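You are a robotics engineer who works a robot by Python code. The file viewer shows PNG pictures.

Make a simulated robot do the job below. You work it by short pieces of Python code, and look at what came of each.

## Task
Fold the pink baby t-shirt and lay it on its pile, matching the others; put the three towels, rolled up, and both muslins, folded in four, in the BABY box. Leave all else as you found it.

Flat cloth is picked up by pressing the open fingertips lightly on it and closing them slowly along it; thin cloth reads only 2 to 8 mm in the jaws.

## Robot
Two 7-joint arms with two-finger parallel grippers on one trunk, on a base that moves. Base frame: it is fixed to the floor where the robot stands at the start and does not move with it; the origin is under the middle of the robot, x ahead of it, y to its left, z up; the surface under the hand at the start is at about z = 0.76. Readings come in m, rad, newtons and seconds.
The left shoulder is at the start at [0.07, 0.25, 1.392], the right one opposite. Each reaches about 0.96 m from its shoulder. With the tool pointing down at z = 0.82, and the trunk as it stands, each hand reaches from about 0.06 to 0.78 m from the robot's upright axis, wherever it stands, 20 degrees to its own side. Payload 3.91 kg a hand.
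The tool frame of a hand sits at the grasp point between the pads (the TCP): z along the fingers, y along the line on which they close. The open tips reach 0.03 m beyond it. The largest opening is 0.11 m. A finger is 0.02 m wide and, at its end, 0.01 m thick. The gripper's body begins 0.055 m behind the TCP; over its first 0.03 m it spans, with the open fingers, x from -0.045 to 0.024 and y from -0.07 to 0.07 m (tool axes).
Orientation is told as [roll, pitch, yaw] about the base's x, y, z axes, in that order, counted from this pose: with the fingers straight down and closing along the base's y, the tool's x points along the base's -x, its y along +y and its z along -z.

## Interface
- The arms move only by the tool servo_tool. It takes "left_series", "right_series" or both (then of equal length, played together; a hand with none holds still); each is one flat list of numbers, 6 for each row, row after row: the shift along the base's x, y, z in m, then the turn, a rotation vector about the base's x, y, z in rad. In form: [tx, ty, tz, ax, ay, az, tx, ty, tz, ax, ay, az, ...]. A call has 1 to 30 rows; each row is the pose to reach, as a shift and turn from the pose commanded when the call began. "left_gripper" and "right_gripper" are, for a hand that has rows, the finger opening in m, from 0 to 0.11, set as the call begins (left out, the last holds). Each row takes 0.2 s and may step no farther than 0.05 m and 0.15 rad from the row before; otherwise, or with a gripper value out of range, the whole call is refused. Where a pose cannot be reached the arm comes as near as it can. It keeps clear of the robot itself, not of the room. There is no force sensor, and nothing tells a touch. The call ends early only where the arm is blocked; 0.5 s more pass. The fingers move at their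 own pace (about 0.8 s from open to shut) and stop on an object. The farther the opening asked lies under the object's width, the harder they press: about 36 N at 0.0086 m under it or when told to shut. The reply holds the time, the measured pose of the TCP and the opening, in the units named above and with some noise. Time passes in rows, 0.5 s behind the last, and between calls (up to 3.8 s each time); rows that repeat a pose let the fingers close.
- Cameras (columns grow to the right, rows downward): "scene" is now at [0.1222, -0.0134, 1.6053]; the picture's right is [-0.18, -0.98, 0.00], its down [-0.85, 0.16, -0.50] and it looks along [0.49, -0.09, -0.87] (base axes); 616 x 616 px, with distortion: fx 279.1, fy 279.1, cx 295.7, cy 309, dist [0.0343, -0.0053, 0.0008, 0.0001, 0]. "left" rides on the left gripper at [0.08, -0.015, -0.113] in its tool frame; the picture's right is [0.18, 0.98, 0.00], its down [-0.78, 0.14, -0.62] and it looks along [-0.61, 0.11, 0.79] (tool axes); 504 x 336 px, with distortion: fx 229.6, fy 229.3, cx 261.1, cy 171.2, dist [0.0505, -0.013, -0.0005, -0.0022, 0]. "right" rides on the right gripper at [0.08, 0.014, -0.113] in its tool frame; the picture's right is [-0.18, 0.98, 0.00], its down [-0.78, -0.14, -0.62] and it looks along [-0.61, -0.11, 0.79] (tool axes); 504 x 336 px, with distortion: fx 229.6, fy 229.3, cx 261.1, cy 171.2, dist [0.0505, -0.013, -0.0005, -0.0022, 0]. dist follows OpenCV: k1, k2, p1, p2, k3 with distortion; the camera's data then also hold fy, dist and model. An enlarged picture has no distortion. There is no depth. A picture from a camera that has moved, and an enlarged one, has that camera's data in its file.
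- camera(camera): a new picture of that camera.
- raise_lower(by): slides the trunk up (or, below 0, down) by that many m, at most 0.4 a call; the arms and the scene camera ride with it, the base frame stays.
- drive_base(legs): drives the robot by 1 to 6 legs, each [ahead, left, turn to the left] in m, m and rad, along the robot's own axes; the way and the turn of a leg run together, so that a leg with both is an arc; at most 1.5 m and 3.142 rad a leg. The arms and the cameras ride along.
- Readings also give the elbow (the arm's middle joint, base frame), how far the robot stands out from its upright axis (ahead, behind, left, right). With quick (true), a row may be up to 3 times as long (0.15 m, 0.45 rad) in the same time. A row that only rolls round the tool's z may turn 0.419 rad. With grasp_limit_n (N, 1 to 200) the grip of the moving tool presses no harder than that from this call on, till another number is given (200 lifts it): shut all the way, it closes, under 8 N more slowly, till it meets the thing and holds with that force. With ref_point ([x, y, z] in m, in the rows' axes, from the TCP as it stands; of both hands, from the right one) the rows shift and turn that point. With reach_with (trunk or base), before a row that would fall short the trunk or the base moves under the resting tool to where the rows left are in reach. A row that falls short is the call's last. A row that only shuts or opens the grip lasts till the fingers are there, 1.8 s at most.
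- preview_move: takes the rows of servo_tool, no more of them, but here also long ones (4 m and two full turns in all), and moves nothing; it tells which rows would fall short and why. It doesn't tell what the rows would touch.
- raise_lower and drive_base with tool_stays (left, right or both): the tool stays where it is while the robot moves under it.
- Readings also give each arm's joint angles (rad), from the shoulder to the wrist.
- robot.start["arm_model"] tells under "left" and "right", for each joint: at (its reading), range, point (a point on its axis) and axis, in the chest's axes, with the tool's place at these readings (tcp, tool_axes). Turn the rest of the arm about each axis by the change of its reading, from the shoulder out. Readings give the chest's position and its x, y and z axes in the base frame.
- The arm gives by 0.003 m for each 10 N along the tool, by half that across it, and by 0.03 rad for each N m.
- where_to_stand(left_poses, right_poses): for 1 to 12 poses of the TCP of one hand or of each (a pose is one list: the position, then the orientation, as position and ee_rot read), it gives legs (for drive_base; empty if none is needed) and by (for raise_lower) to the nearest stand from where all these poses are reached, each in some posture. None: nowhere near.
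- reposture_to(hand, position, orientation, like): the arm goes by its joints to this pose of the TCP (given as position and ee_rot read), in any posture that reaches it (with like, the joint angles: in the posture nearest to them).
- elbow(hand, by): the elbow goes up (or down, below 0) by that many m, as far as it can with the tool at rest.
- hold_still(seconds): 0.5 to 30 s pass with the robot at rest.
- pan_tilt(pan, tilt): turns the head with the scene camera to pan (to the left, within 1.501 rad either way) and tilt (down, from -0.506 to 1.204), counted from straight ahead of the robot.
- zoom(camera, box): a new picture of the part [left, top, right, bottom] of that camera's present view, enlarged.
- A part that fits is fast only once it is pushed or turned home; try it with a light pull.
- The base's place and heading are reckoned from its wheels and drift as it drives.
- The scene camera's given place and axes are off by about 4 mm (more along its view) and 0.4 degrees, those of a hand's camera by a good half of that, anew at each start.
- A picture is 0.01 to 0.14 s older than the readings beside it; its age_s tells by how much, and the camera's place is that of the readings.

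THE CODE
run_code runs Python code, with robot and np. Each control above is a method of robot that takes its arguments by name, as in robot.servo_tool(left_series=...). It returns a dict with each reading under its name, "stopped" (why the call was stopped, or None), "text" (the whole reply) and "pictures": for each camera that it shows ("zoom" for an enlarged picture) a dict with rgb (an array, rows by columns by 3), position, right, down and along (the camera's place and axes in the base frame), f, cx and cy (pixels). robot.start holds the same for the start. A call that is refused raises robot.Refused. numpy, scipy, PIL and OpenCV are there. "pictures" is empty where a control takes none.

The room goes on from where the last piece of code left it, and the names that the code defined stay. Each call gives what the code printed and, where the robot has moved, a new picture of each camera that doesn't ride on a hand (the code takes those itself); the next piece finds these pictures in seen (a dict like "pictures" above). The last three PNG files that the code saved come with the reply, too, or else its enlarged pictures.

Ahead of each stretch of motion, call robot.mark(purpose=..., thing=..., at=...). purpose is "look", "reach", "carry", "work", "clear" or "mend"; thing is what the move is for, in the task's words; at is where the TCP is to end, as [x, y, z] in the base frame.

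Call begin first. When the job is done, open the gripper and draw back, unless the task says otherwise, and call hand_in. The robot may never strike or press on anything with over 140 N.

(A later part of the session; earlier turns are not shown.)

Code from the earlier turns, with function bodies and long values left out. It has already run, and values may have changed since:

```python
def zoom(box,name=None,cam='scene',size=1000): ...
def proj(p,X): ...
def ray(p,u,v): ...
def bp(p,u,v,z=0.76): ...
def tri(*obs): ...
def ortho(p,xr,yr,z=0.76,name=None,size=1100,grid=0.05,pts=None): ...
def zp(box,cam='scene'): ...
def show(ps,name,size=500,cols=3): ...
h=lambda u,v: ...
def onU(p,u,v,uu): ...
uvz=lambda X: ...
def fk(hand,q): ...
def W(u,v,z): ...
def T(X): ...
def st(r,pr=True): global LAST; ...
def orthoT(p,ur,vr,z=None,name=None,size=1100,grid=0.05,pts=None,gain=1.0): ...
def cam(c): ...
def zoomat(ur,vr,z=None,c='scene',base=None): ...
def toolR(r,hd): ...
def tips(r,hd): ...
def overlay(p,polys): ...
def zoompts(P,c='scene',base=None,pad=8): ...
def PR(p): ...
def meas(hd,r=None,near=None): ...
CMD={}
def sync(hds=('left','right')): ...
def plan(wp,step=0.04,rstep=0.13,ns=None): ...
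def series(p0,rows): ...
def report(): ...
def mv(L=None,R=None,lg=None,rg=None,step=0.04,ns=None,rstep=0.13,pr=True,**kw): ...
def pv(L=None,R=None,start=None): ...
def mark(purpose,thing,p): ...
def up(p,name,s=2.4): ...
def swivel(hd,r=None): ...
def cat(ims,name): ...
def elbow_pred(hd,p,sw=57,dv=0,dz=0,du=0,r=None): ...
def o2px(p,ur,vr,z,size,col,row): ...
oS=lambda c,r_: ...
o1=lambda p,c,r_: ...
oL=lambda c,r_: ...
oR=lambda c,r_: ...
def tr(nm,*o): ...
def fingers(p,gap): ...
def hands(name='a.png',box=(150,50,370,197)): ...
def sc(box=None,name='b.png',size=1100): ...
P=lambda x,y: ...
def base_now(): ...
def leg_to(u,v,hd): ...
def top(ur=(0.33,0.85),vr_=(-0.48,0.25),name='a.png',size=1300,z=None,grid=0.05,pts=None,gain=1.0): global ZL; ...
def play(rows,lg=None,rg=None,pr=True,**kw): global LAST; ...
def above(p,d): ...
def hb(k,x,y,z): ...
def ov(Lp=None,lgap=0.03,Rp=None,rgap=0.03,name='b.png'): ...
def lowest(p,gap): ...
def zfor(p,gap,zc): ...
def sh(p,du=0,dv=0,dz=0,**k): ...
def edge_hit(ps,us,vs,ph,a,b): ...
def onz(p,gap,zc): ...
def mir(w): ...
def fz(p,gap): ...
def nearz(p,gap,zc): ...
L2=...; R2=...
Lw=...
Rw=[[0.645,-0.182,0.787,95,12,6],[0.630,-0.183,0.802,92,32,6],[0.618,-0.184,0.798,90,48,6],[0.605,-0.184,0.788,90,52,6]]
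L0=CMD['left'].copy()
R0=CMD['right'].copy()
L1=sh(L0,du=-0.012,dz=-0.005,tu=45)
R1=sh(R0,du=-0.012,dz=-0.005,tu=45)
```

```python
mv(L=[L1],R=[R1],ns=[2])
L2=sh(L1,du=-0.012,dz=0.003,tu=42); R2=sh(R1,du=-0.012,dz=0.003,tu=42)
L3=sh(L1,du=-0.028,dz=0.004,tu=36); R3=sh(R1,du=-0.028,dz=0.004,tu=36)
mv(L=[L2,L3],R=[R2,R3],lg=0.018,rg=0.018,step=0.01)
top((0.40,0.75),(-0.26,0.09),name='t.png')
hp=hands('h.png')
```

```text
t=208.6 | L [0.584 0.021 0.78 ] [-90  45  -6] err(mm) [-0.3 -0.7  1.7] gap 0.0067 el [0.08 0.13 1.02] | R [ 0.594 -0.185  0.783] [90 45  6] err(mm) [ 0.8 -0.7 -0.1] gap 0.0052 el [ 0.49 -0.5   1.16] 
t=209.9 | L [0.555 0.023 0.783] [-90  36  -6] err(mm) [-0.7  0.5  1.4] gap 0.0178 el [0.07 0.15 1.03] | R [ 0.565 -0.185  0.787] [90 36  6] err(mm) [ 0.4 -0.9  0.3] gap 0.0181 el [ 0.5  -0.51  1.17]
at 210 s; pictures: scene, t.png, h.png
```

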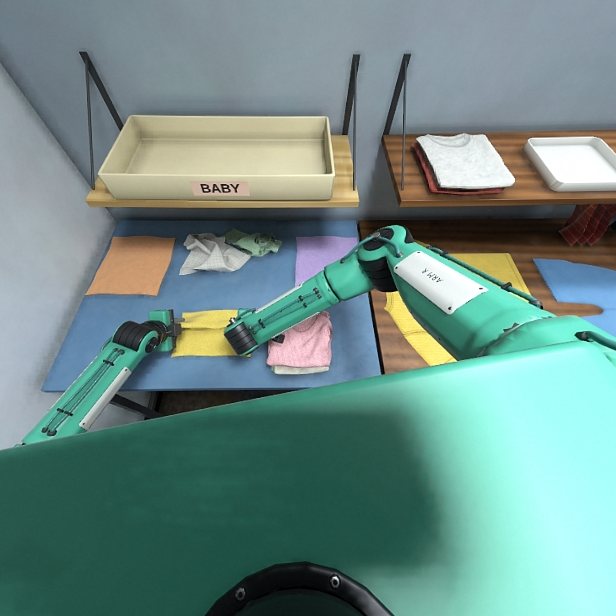

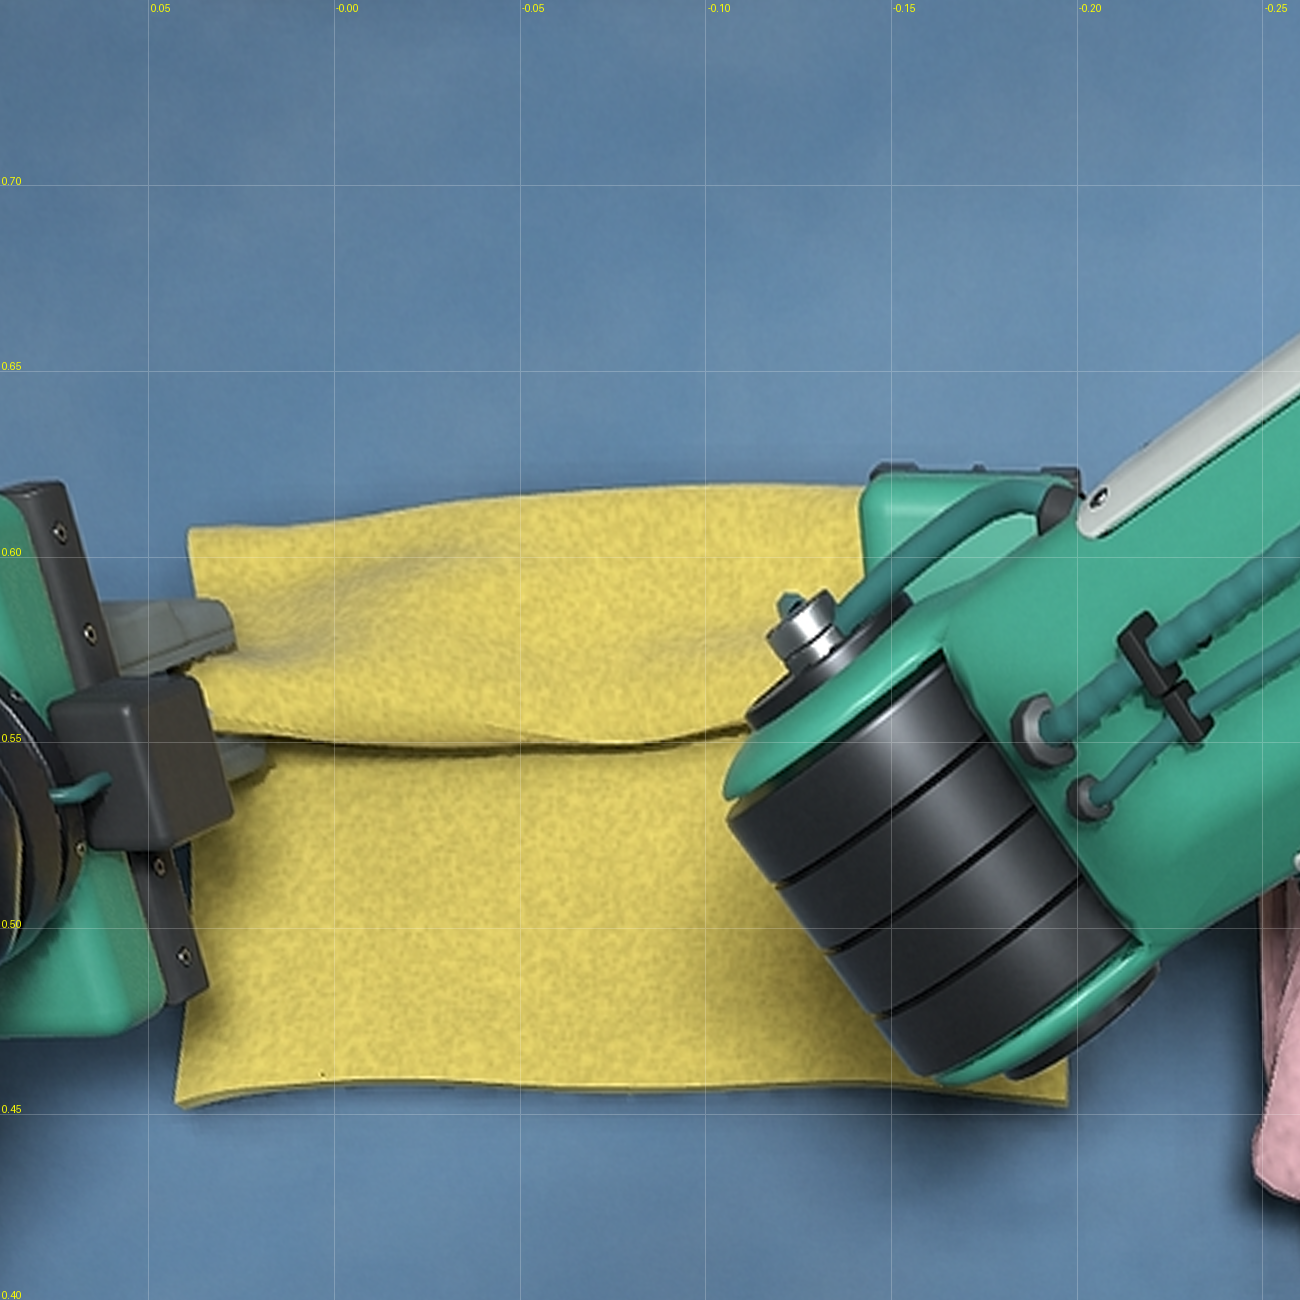

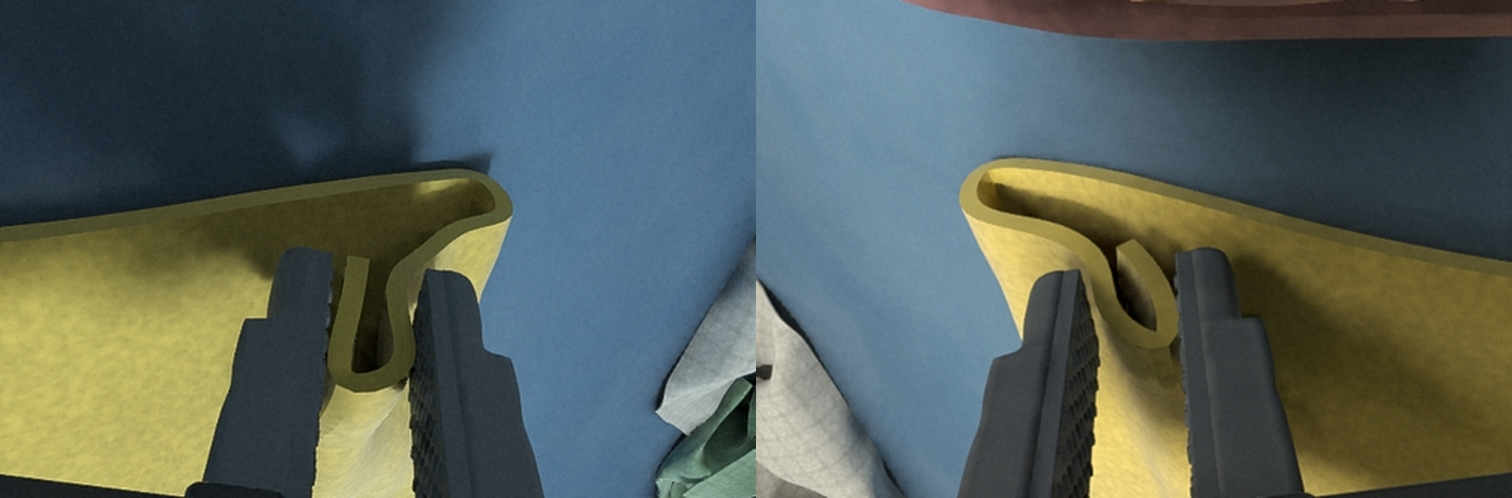

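```python
print('crease L',hb(0,511,200,0.765),'R',hb(1,962,195,0.768))
print(fingers(CMD['left'],0.018))
for hd in ('left','right'):
    print([np.round(j['range'],2).tolist() for j in robot.start['arm_model'][hd]['joints']] if 'joints' in robot.start['arm_model'][hd] else robot.start['arm_model'][hd].keys())
ZSK={'left':0.7637,'right':0.7695}
VV={'left':0.022,'right':-0.184}
def pn(hd,uN,dz,tu,gap,v=None,tv=6):
    s=-1 if hd=='left' else 1
    p=np.array([uN+gap/2*np.cos(np.radians(tu)),VV[hd] if v is None else v,0.78,90*s,tu,tv*s],float)
    return np.array(nearz(p,gap,ZSK[hd]+dz))
print(pn('left',0.584,0.005,44,0.012),pn('right',0.593,0.004,44,0.012))
```

```text
crease L [0.60760102 0.02896401 0.765     ] R [ 0.63568667 -0.18867911  0.768     ]
[[[0.5567841  0.08410114 0.78825794]
  [0.55487544 0.10391358 0.78630234]
  [0.56286057 0.10526193 0.79216916]
  [0.56476923 0.08544949 0.79412477]]

 [[0.54241086 0.08167411 0.77769766]
  [0.5405022  0.10148655 0.77574206]
  [0.53251706 0.1001382  0.76987523]
  [0.53442572 0.08032576 0.77183084]]]
dict_keys(['at', 'range', 'point', 'axis', 'slides', 'tcp', 'tool_axes'])
dict_keys(['at', 'range', 'point', 'axis', 'slides', 'tcp', 'tool_axes'])
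[ 5.88316039e-01  2.20000000e-02  7.82167614e-01 -9.00000000e+01
  4.40000000e+01 -6.00000000e+00] [ 0.59731604 -0.184       0.78696761 90.         44.          6.        ]
at 210 s; pictures: none, as the robot has not moved
```

```python
print(np.round(robot.start['arm_model']['left']['range'],2))
L1=pn('left',0.586,0.004,44,0.008,v=0.024); R1=pn('right',0.588,0.004,44,0.008,v=-0.186)
mark('work','yellow towel',L1)
mv(L=[CMD['left'].copy(),L1],R=[CMD['right'].copy(),R1],lg=0.0,rg=0.0,ns=[1,4])
top((0.40,0.75),(-0.26,0.09),name='t.png')
hp=hands('h.png')
```

```text
[[-1.15  2.97]
 [-0.4   2.57]
 [-2.57  2.57]
 [ 0.03  2.51]
 [-2.86  2.86]
 [-2.01  2.01]
 [-3.    3.  ]]
t=212.1 | L [0.589 0.023 0.781] [-90  44  -6] err(mm) [ 0.1 -0.6  1.1] gap 0.0052 el [0.08 0.13 1.02] | R [ 0.591 -0.186  0.786] [90 44  6] err(mm) [-0.3 -0.4  0.8] gap 0.0048 el [ 0.49 -0.51  1.16]
at 212 s; pictures: scene, t.png, h.png
```

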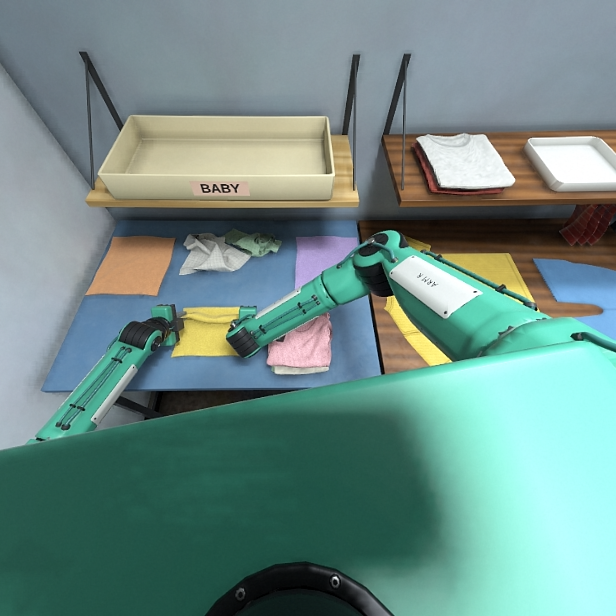

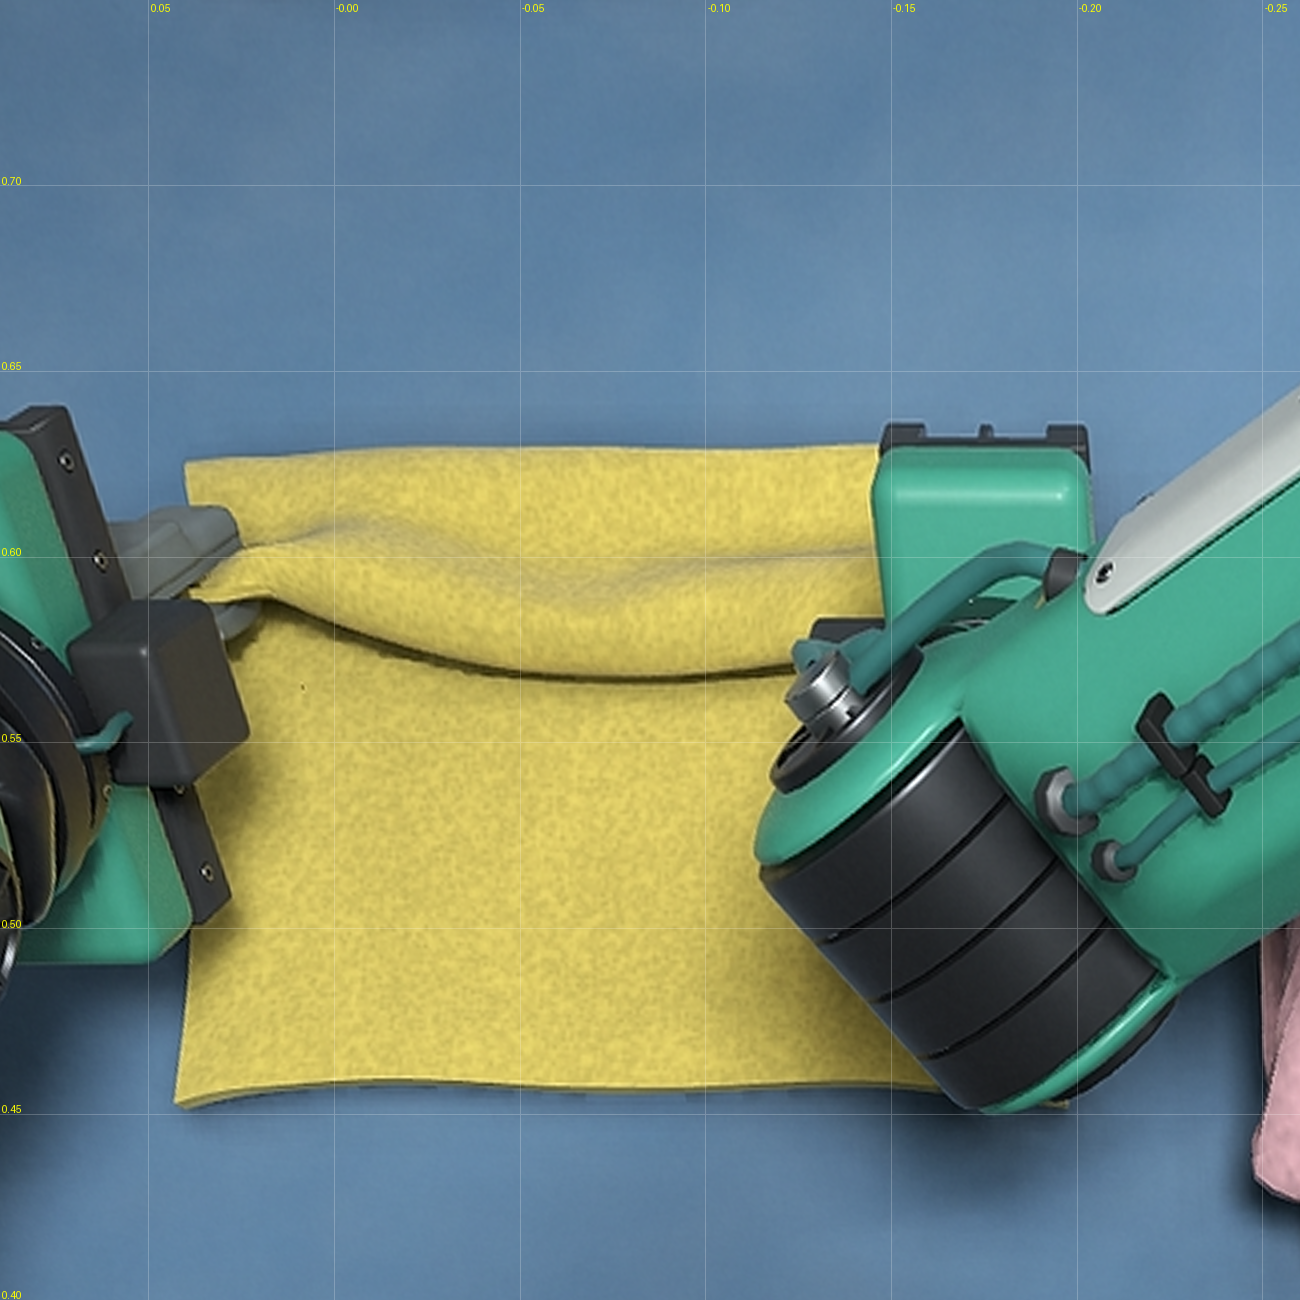

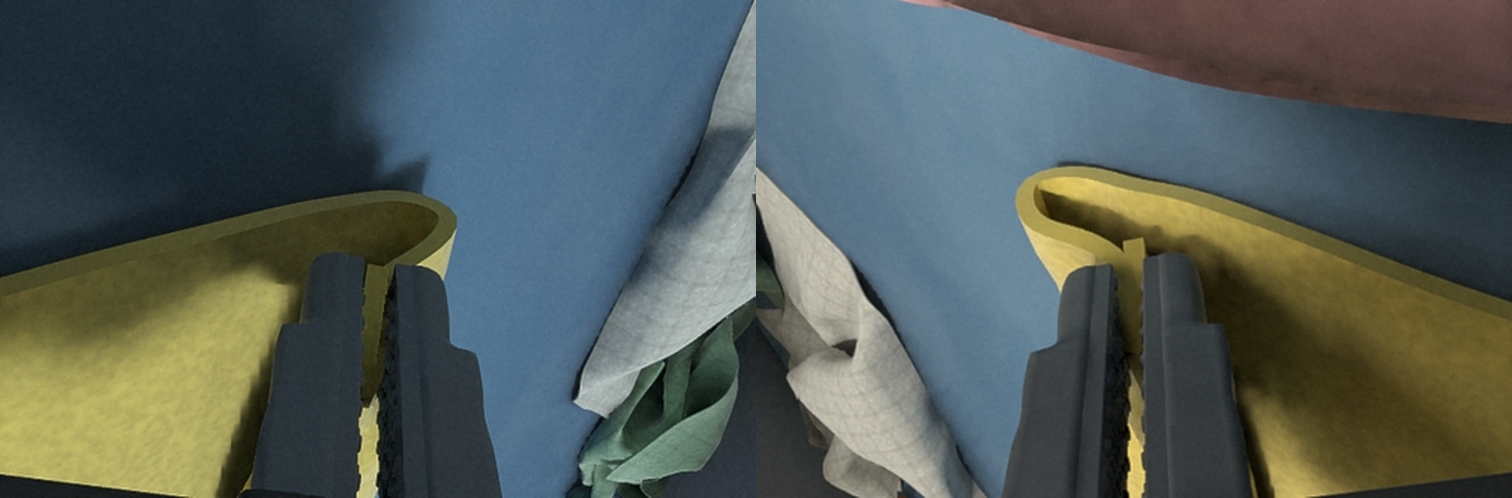

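```python
La=pn('left',0.585,0.012,44,0.006); Ra=pn('right',0.588,0.012,44,0.006)
mv(L=[La],R=[Ra],ns=[1],pr=False)
Lb=pn('left',0.566,0.003,44,0.04); Rb=pn('right',0.571,0.003,44,0.04)
Lc=pn('left',0.556,0.009,32,0.04); Rc=pn('right',0.563,0.009,32,0.04)
mv(L=[Lb,Lc],R=[Rb,Rc],lg=0.04,rg=0.04,ns=[2,2])
top((0.40,0.75),(-0.26,0.09),name='t.png')
hp=hands('h.png')
```

```text
t=214.1 | L [0.573 0.021 0.793] [-90  32  -6] err(mm) [-0.4 -1.   1.4] gap 0.0400 el [0.1  0.15 1.03] | R [ 0.58  -0.185  0.798] [90 32  6] err(mm) [ 0.5 -1.2  0.6] gap 0.0400 el [ 0.5  -0.52  1.18]
at 214 s; pictures: scene, t.png, h.png
```

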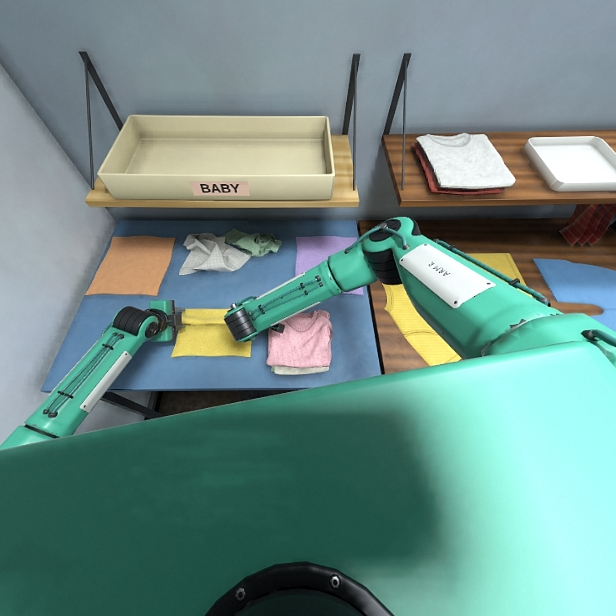

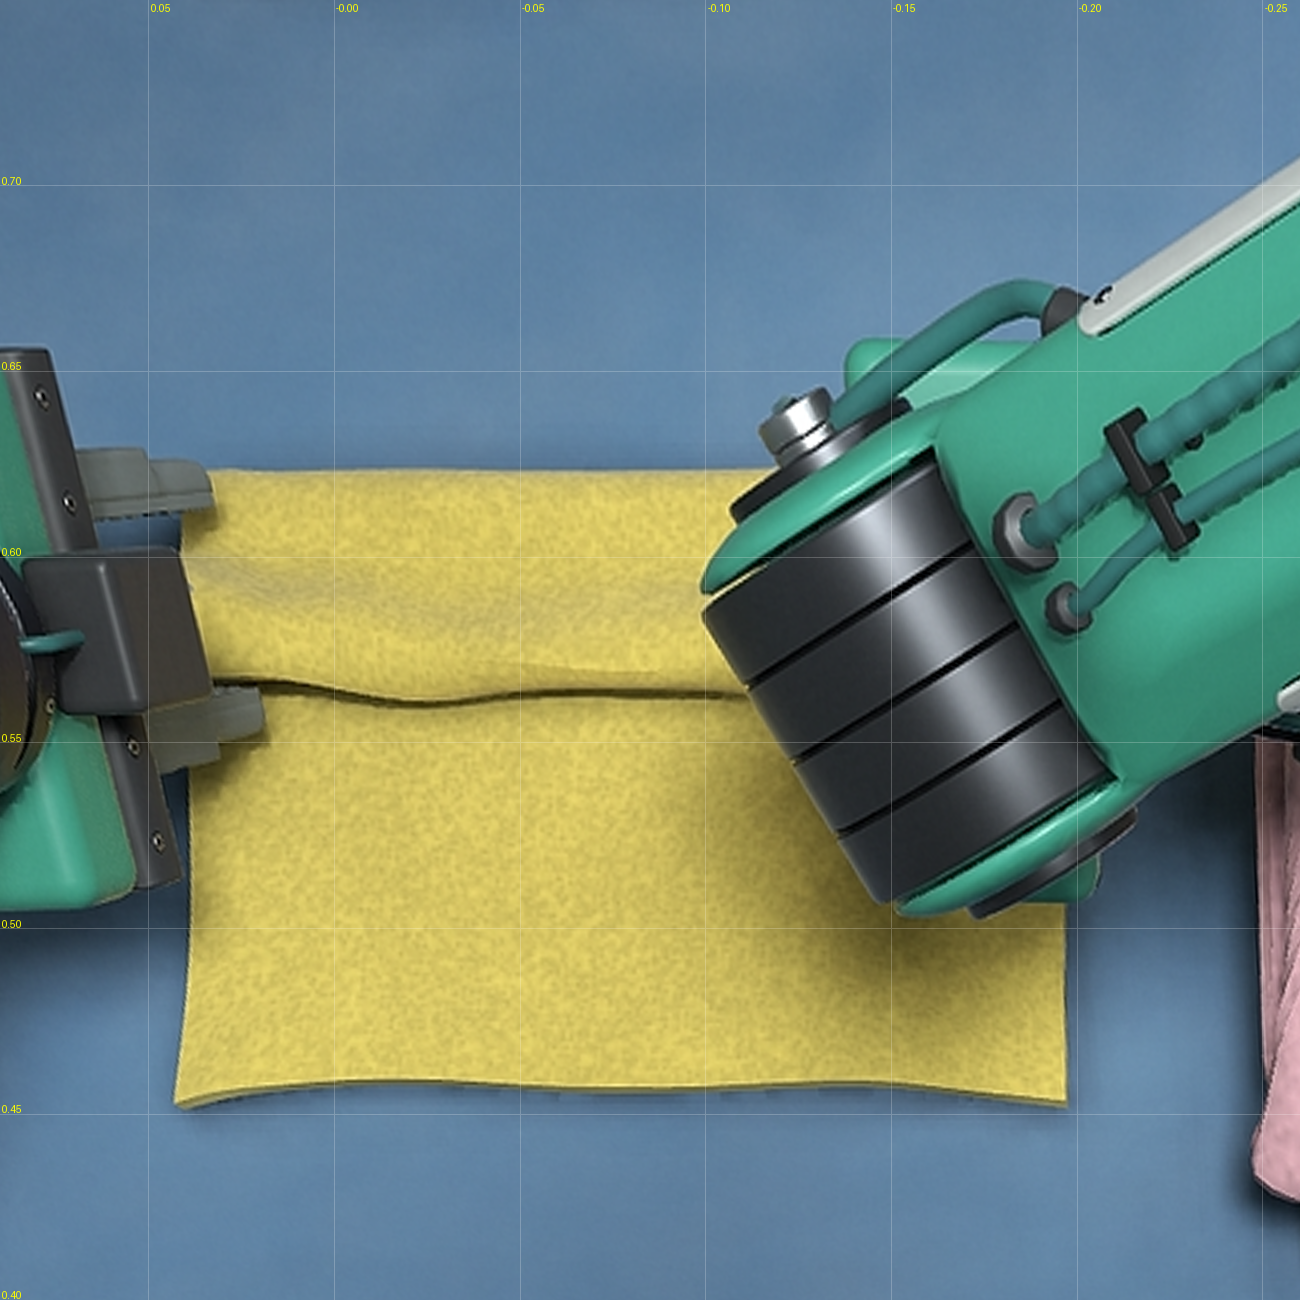

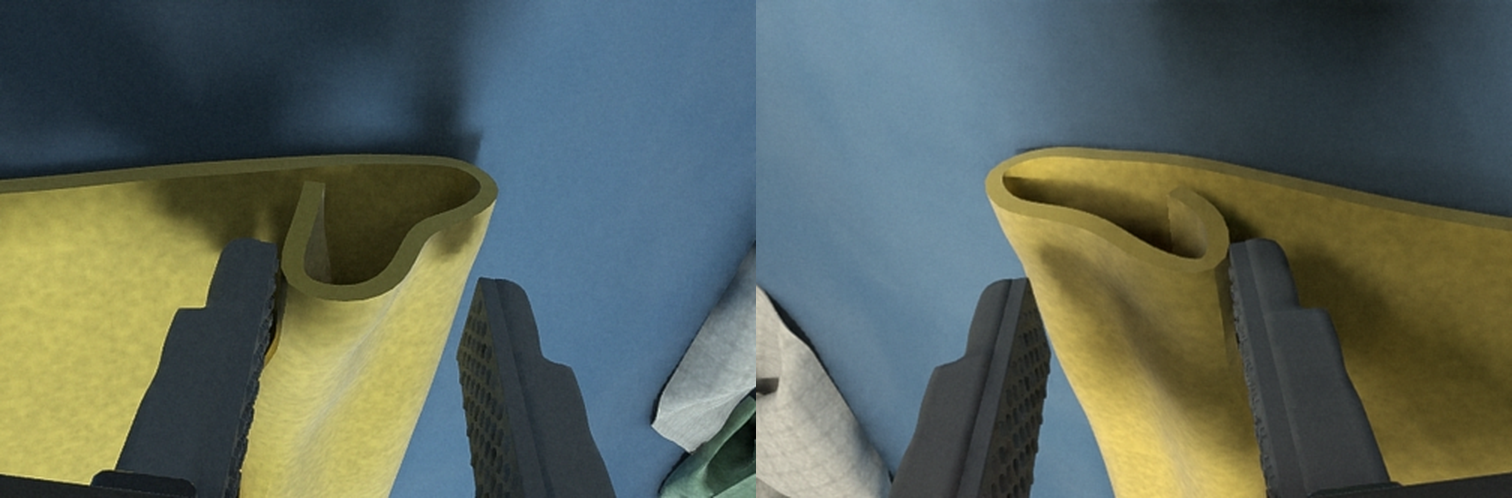

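```python
top((0.52,0.66),(-0.14,0.06),name='t.png',grid=0.02)
hp=hands('h.png',box=(130,100,400,336))
```

```text
at 214 s; pictures: t.png, h.png
```

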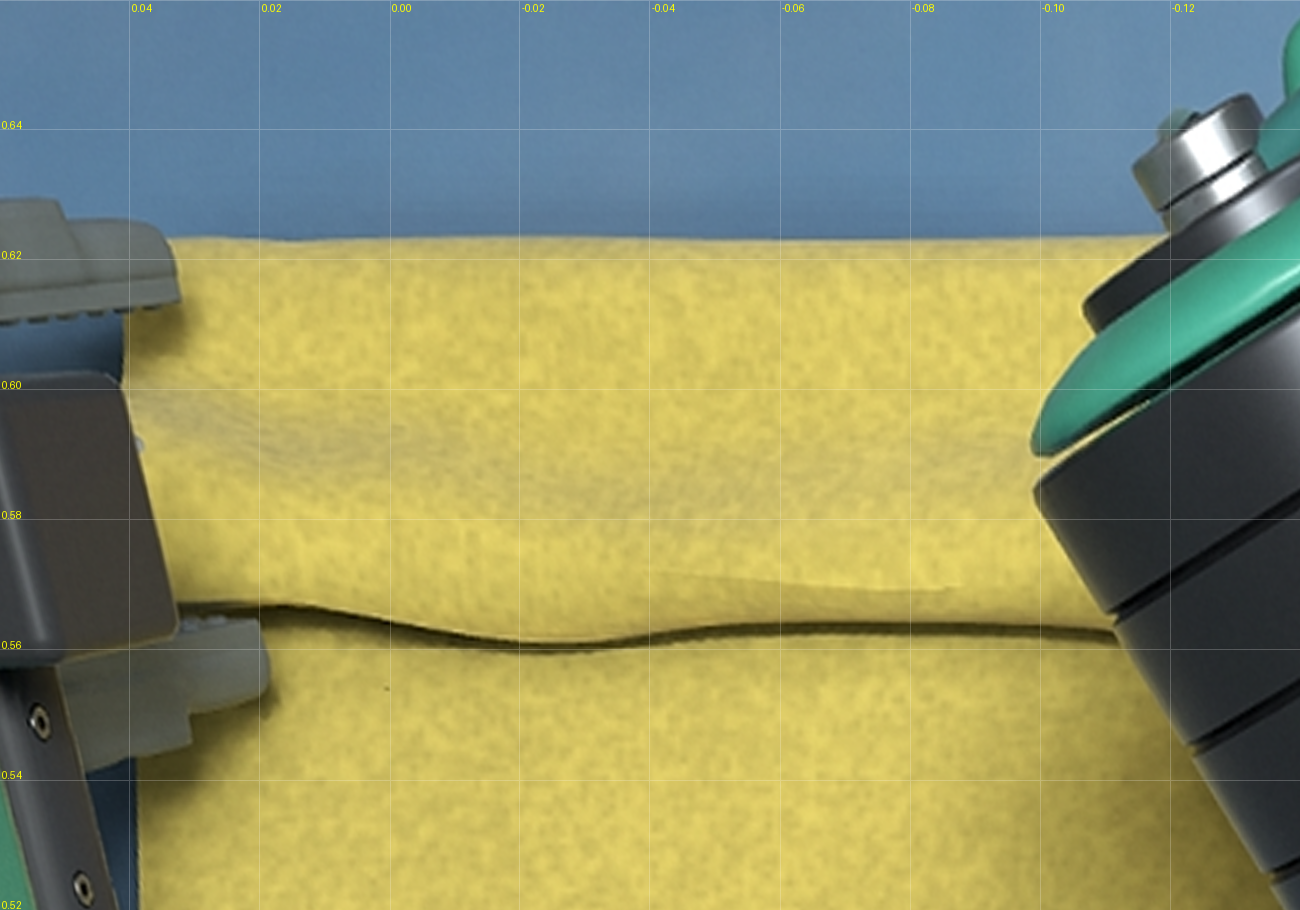

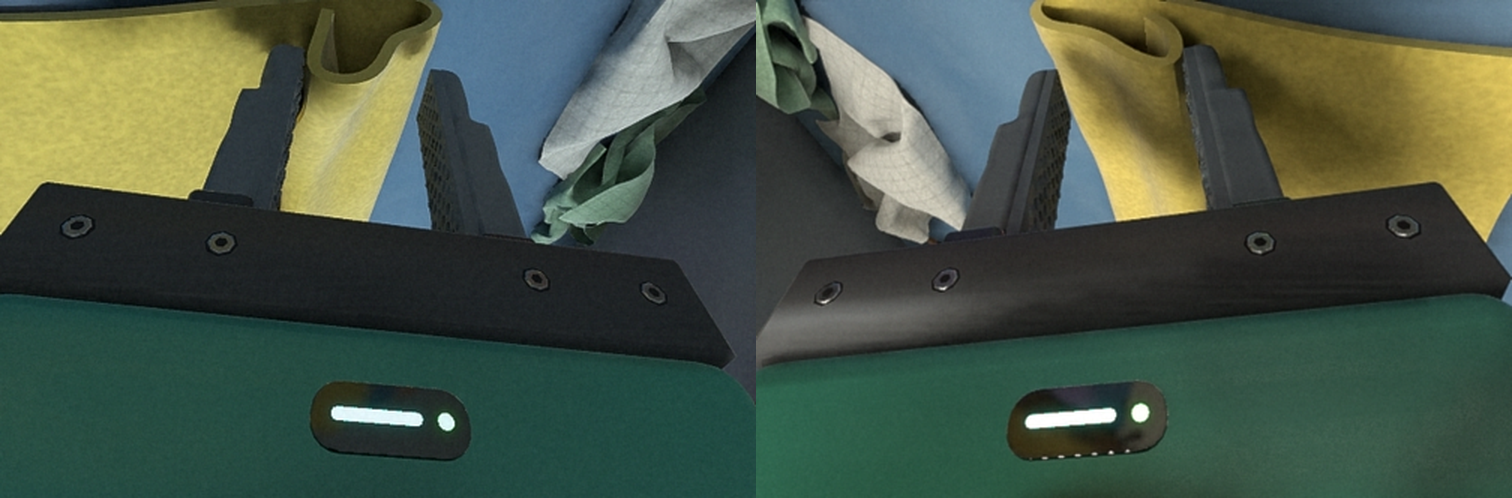

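```python
VV={'left':0.006,'right':-0.164}
Lc=pn('left',0.553,0.004,22,0.08,v=0.014); Rc=pn('right',0.560,0.004,22,0.08,v=-0.175)
Ld=pn('left',0.552,0.0,-3,0.08); Rd=pn('right',0.561,0.0,-3,0.08)
mark('reach','yellow towel',Ld)
mv(L=[Lc,Ld],R=[Rc,Rd],lg=0.08,rg=0.08,ns=[2,4])
hp=hands('h.png')
```

```text
t=216.0 | L [0.591 0.006 0.766] [-90  -3  -6] err(mm) [-0.5 -0.5  1. ] gap 0.0799 el [0.24 0.1  1.05] | R [ 0.601 -0.165  0.771] [90 -3  6] err(mm) [ 0.  -0.7  0.2] gap 0.0799 el [ 0.49 -0.49  1.16]
at 216 s; pictures: scene, h.png
```

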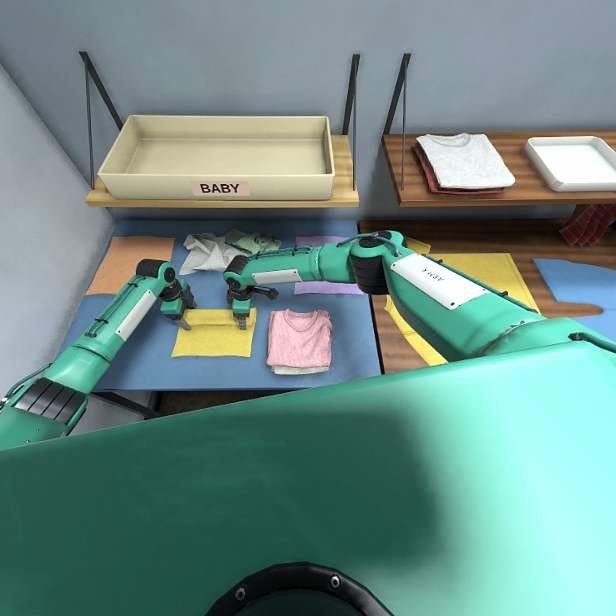

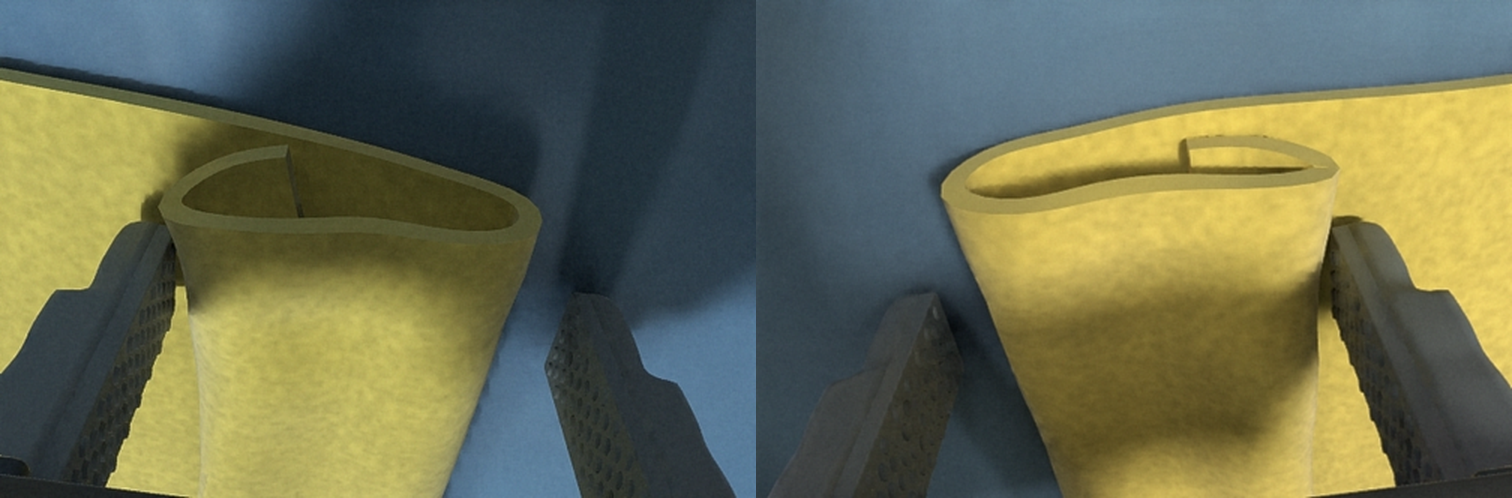

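```python
Le=pn('left',0.576,0.0,-3,0.04); Re=pn('right',0.585,0.0,-3,0.04)
mark('work','yellow towel',Le)
mv(L=[Le],R=[Re],lg=0.04,rg=0.04,ns=[3],grasp_limit_n=6)
top((0.40,0.75),(-0.26,0.09),name='t.png')
hp=hands('h.png')
```

```text
t=217.3 | L [0.596 0.005 0.767] [-90  -3  -6] err(mm) [ 0.  -0.5  0.9] gap 0.0622 el [0.25 0.1  1.05] | R [ 0.606 -0.165  0.772] [90 -3  6] err(mm) [ 1.4 -0.5  0.2] gap 0.0622 el [ 0.49 -0.49  1.16]
at 219 s; pictures: scene, t.png, h.png
```

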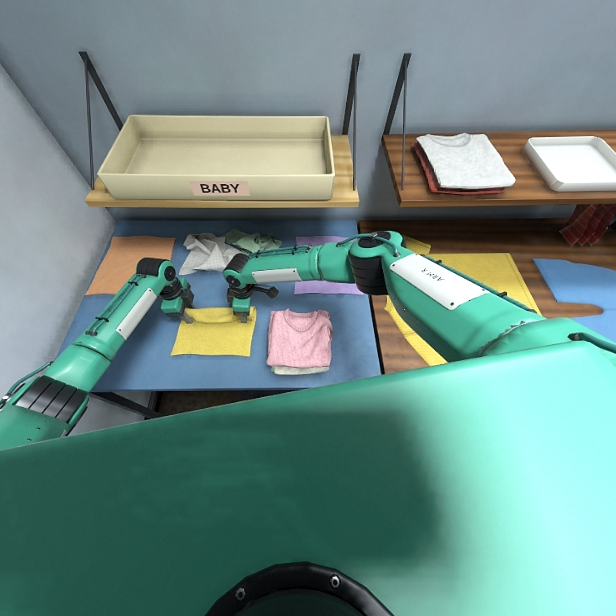

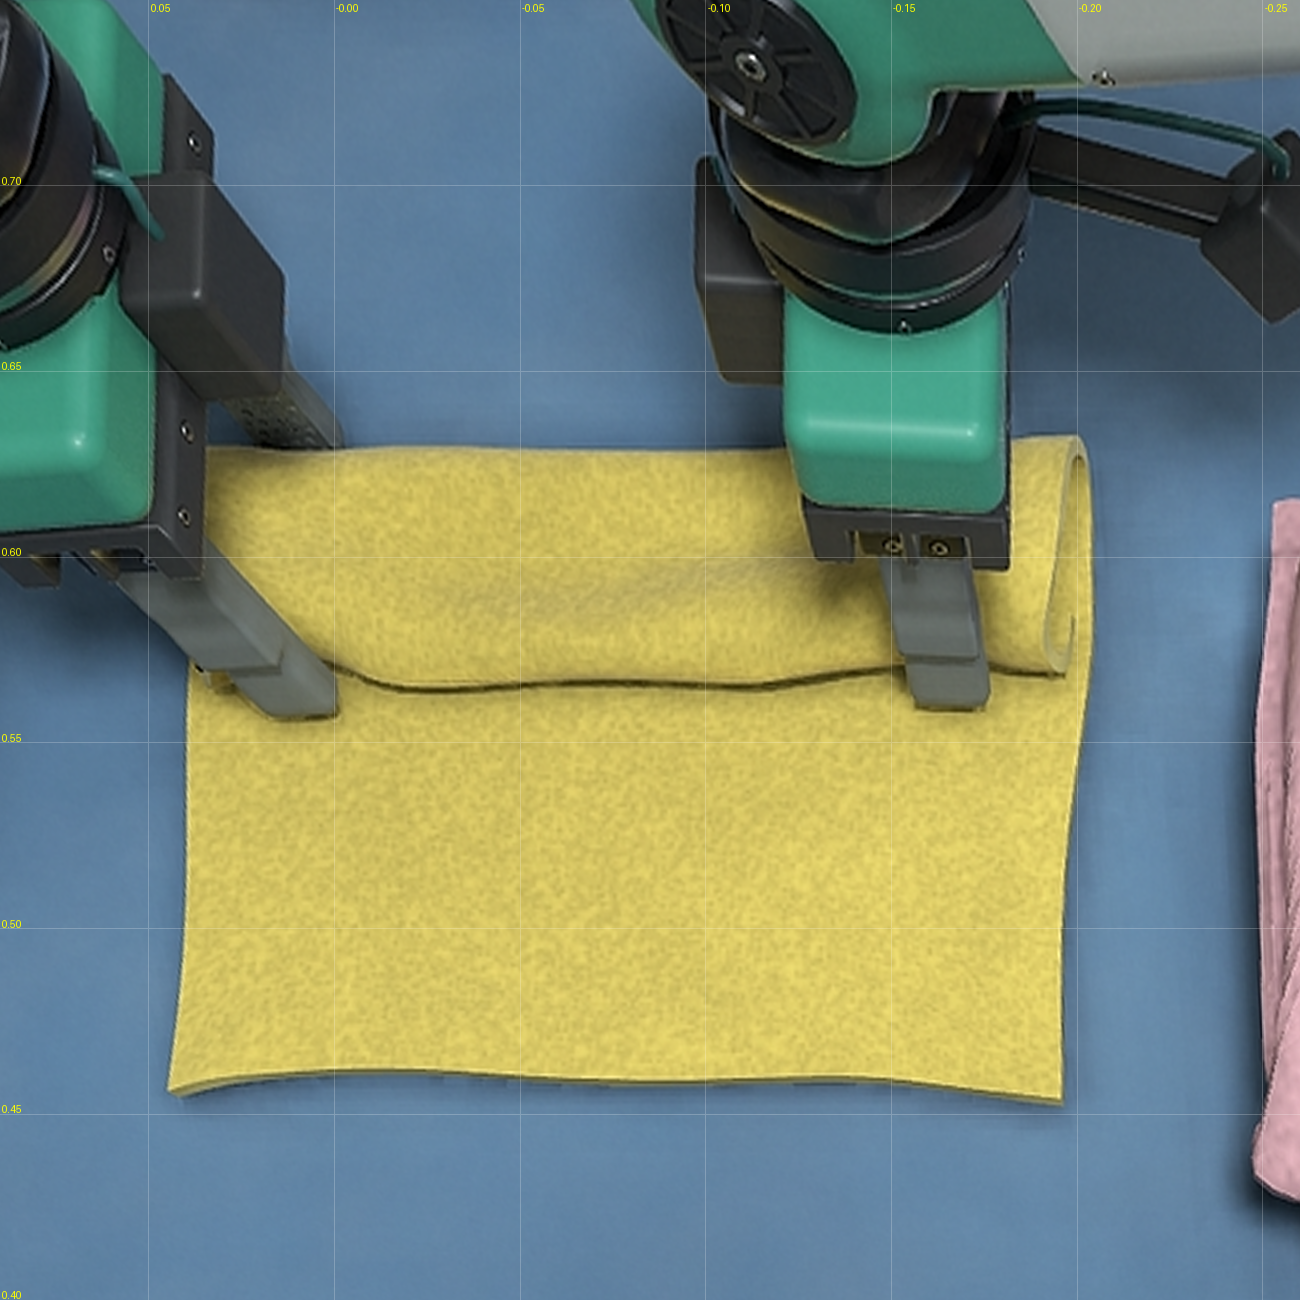

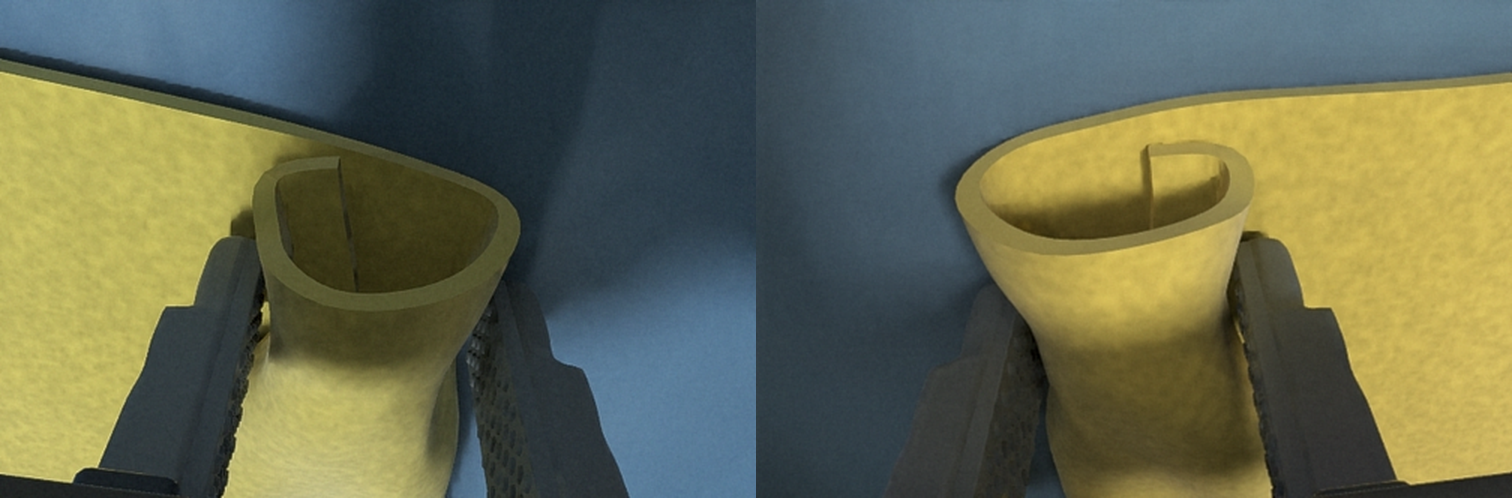

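```python
top((0.40,0.75),(-0.26,0.09),name='t.png')
hp=hands('h.png')
```

```text
at 219 s; pictures: t.png, h.png
```

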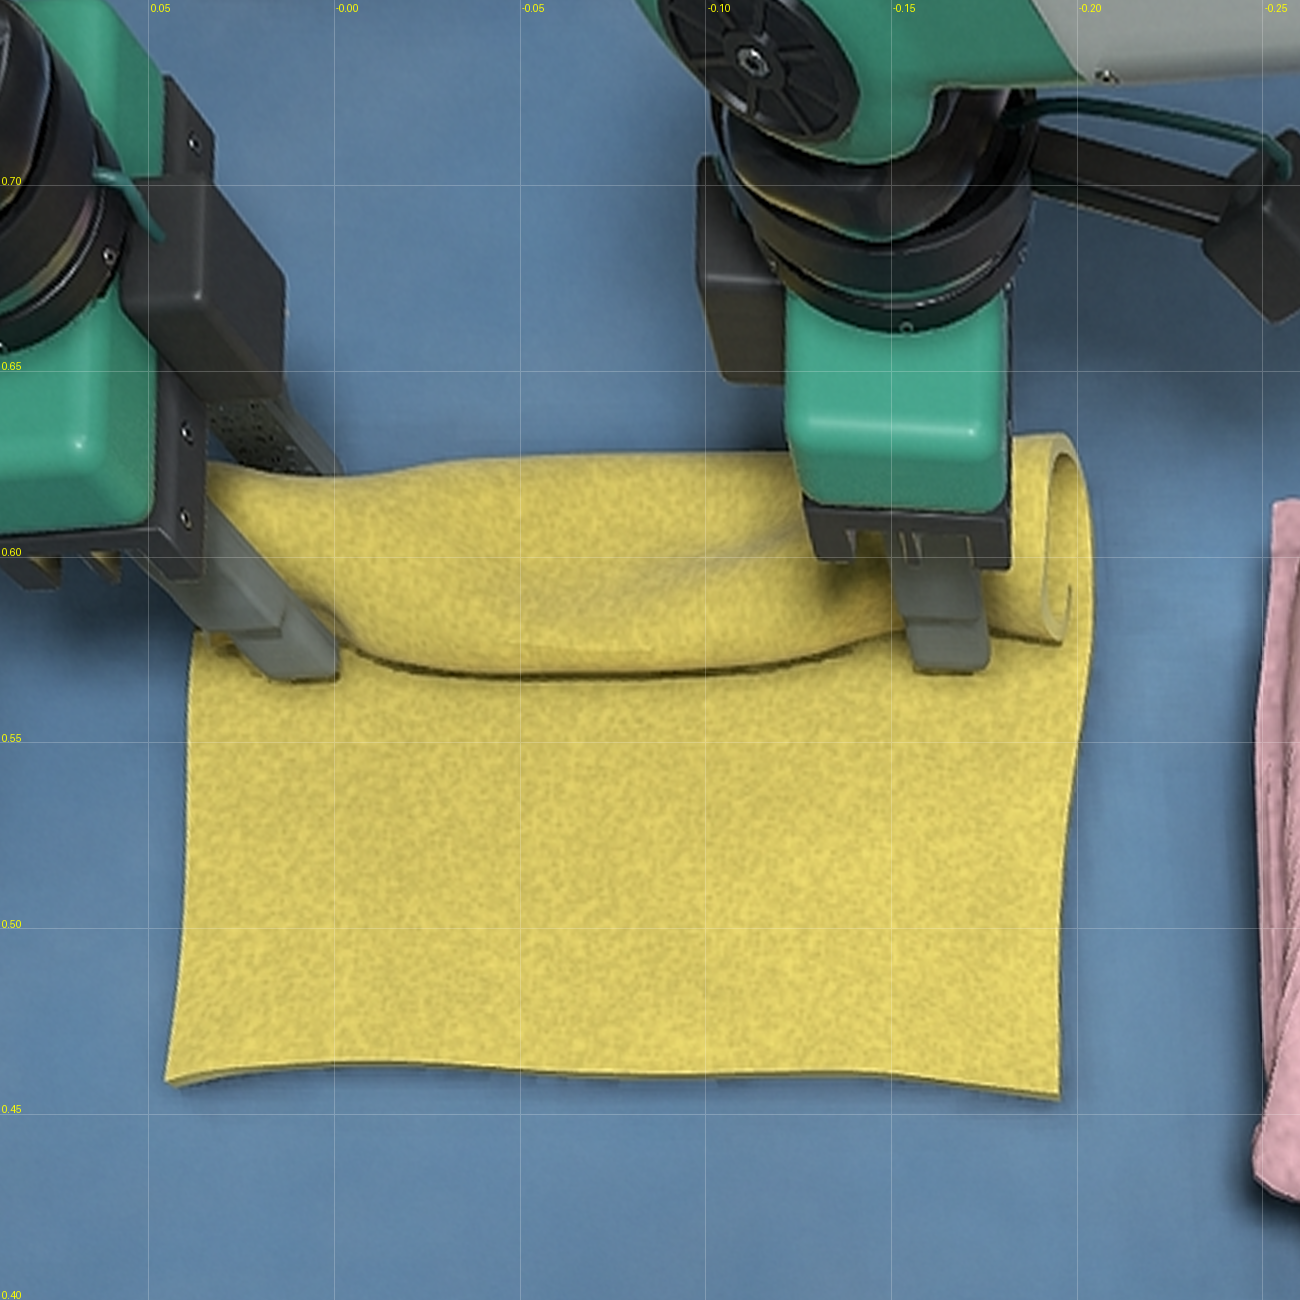

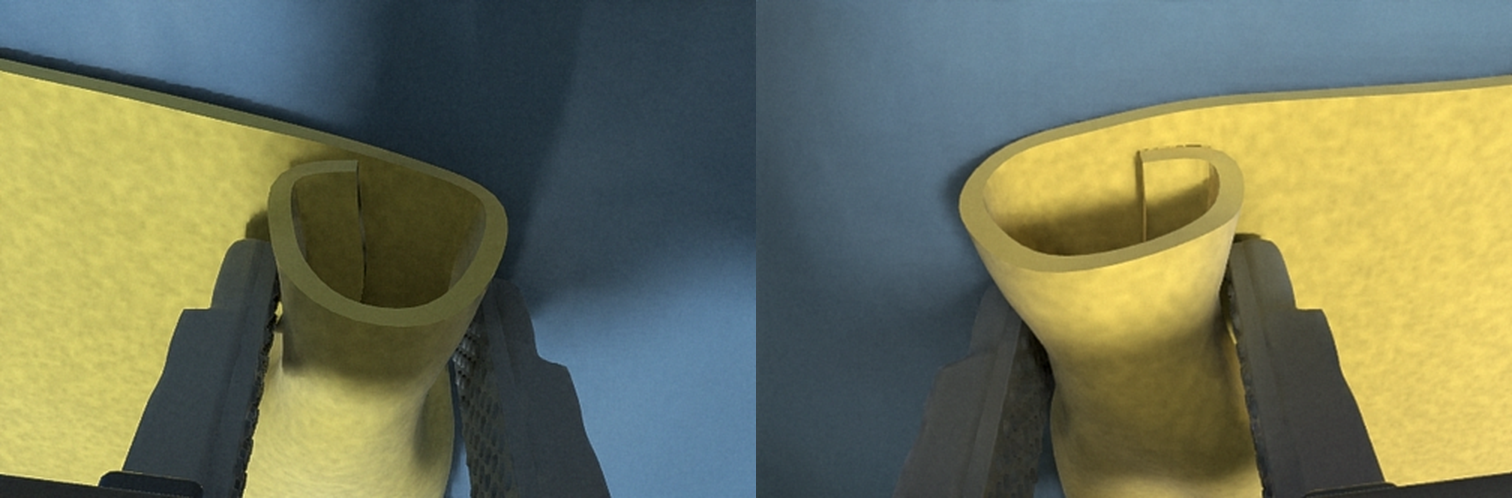

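```python
Lf=pn('left',0.592,0.0005,-3,0.012); Rf=pn('right',0.601,0.0005,-3,0.012)
mv(L=[Lf],R=[Rf],lg=0.0,rg=0.0,ns=[4],grasp_limit_n=15)
hp=hands('h0.png')
Lg=pn('left',0.592,0.008,15,0.008,v=0.010); Rg=pn('right',0.601,0.008,15,0.008,v=-0.168)
mv(L=[Lg],R=[Rg],ns=[3])
top((0.40,0.75),(-0.26,0.09),name='t.png')
hp=hands('h.png')
```

```text
t=221.5 | L [0.598 0.005 0.767] [-90  -3  -6] err(mm) [-0.  -0.6  0.6] gap 0.0129 el [0.25 0.1  1.05] | R [ 0.608 -0.165  0.772] [90 -3  6] err(mm) [ 1.2 -0.6 -0.3] gap 0.0133 el [ 0.49 -0.49  1.16] 
t=222.7 | L [0.595 0.009 0.779] [-90  15  -6] err(mm) [-0.4 -1.5  0.6] gap 0.0115 el [0.18 0.13 1.04] | R [ 0.606 -0.168  0.784] [90 15  7] err(mm) [ 0.8 -0.3  0.2] gap 0.0107 el [ 0.51 -0.51  1.19]
at 223 s; pictures: scene, h0.png, t.png, h.png
```

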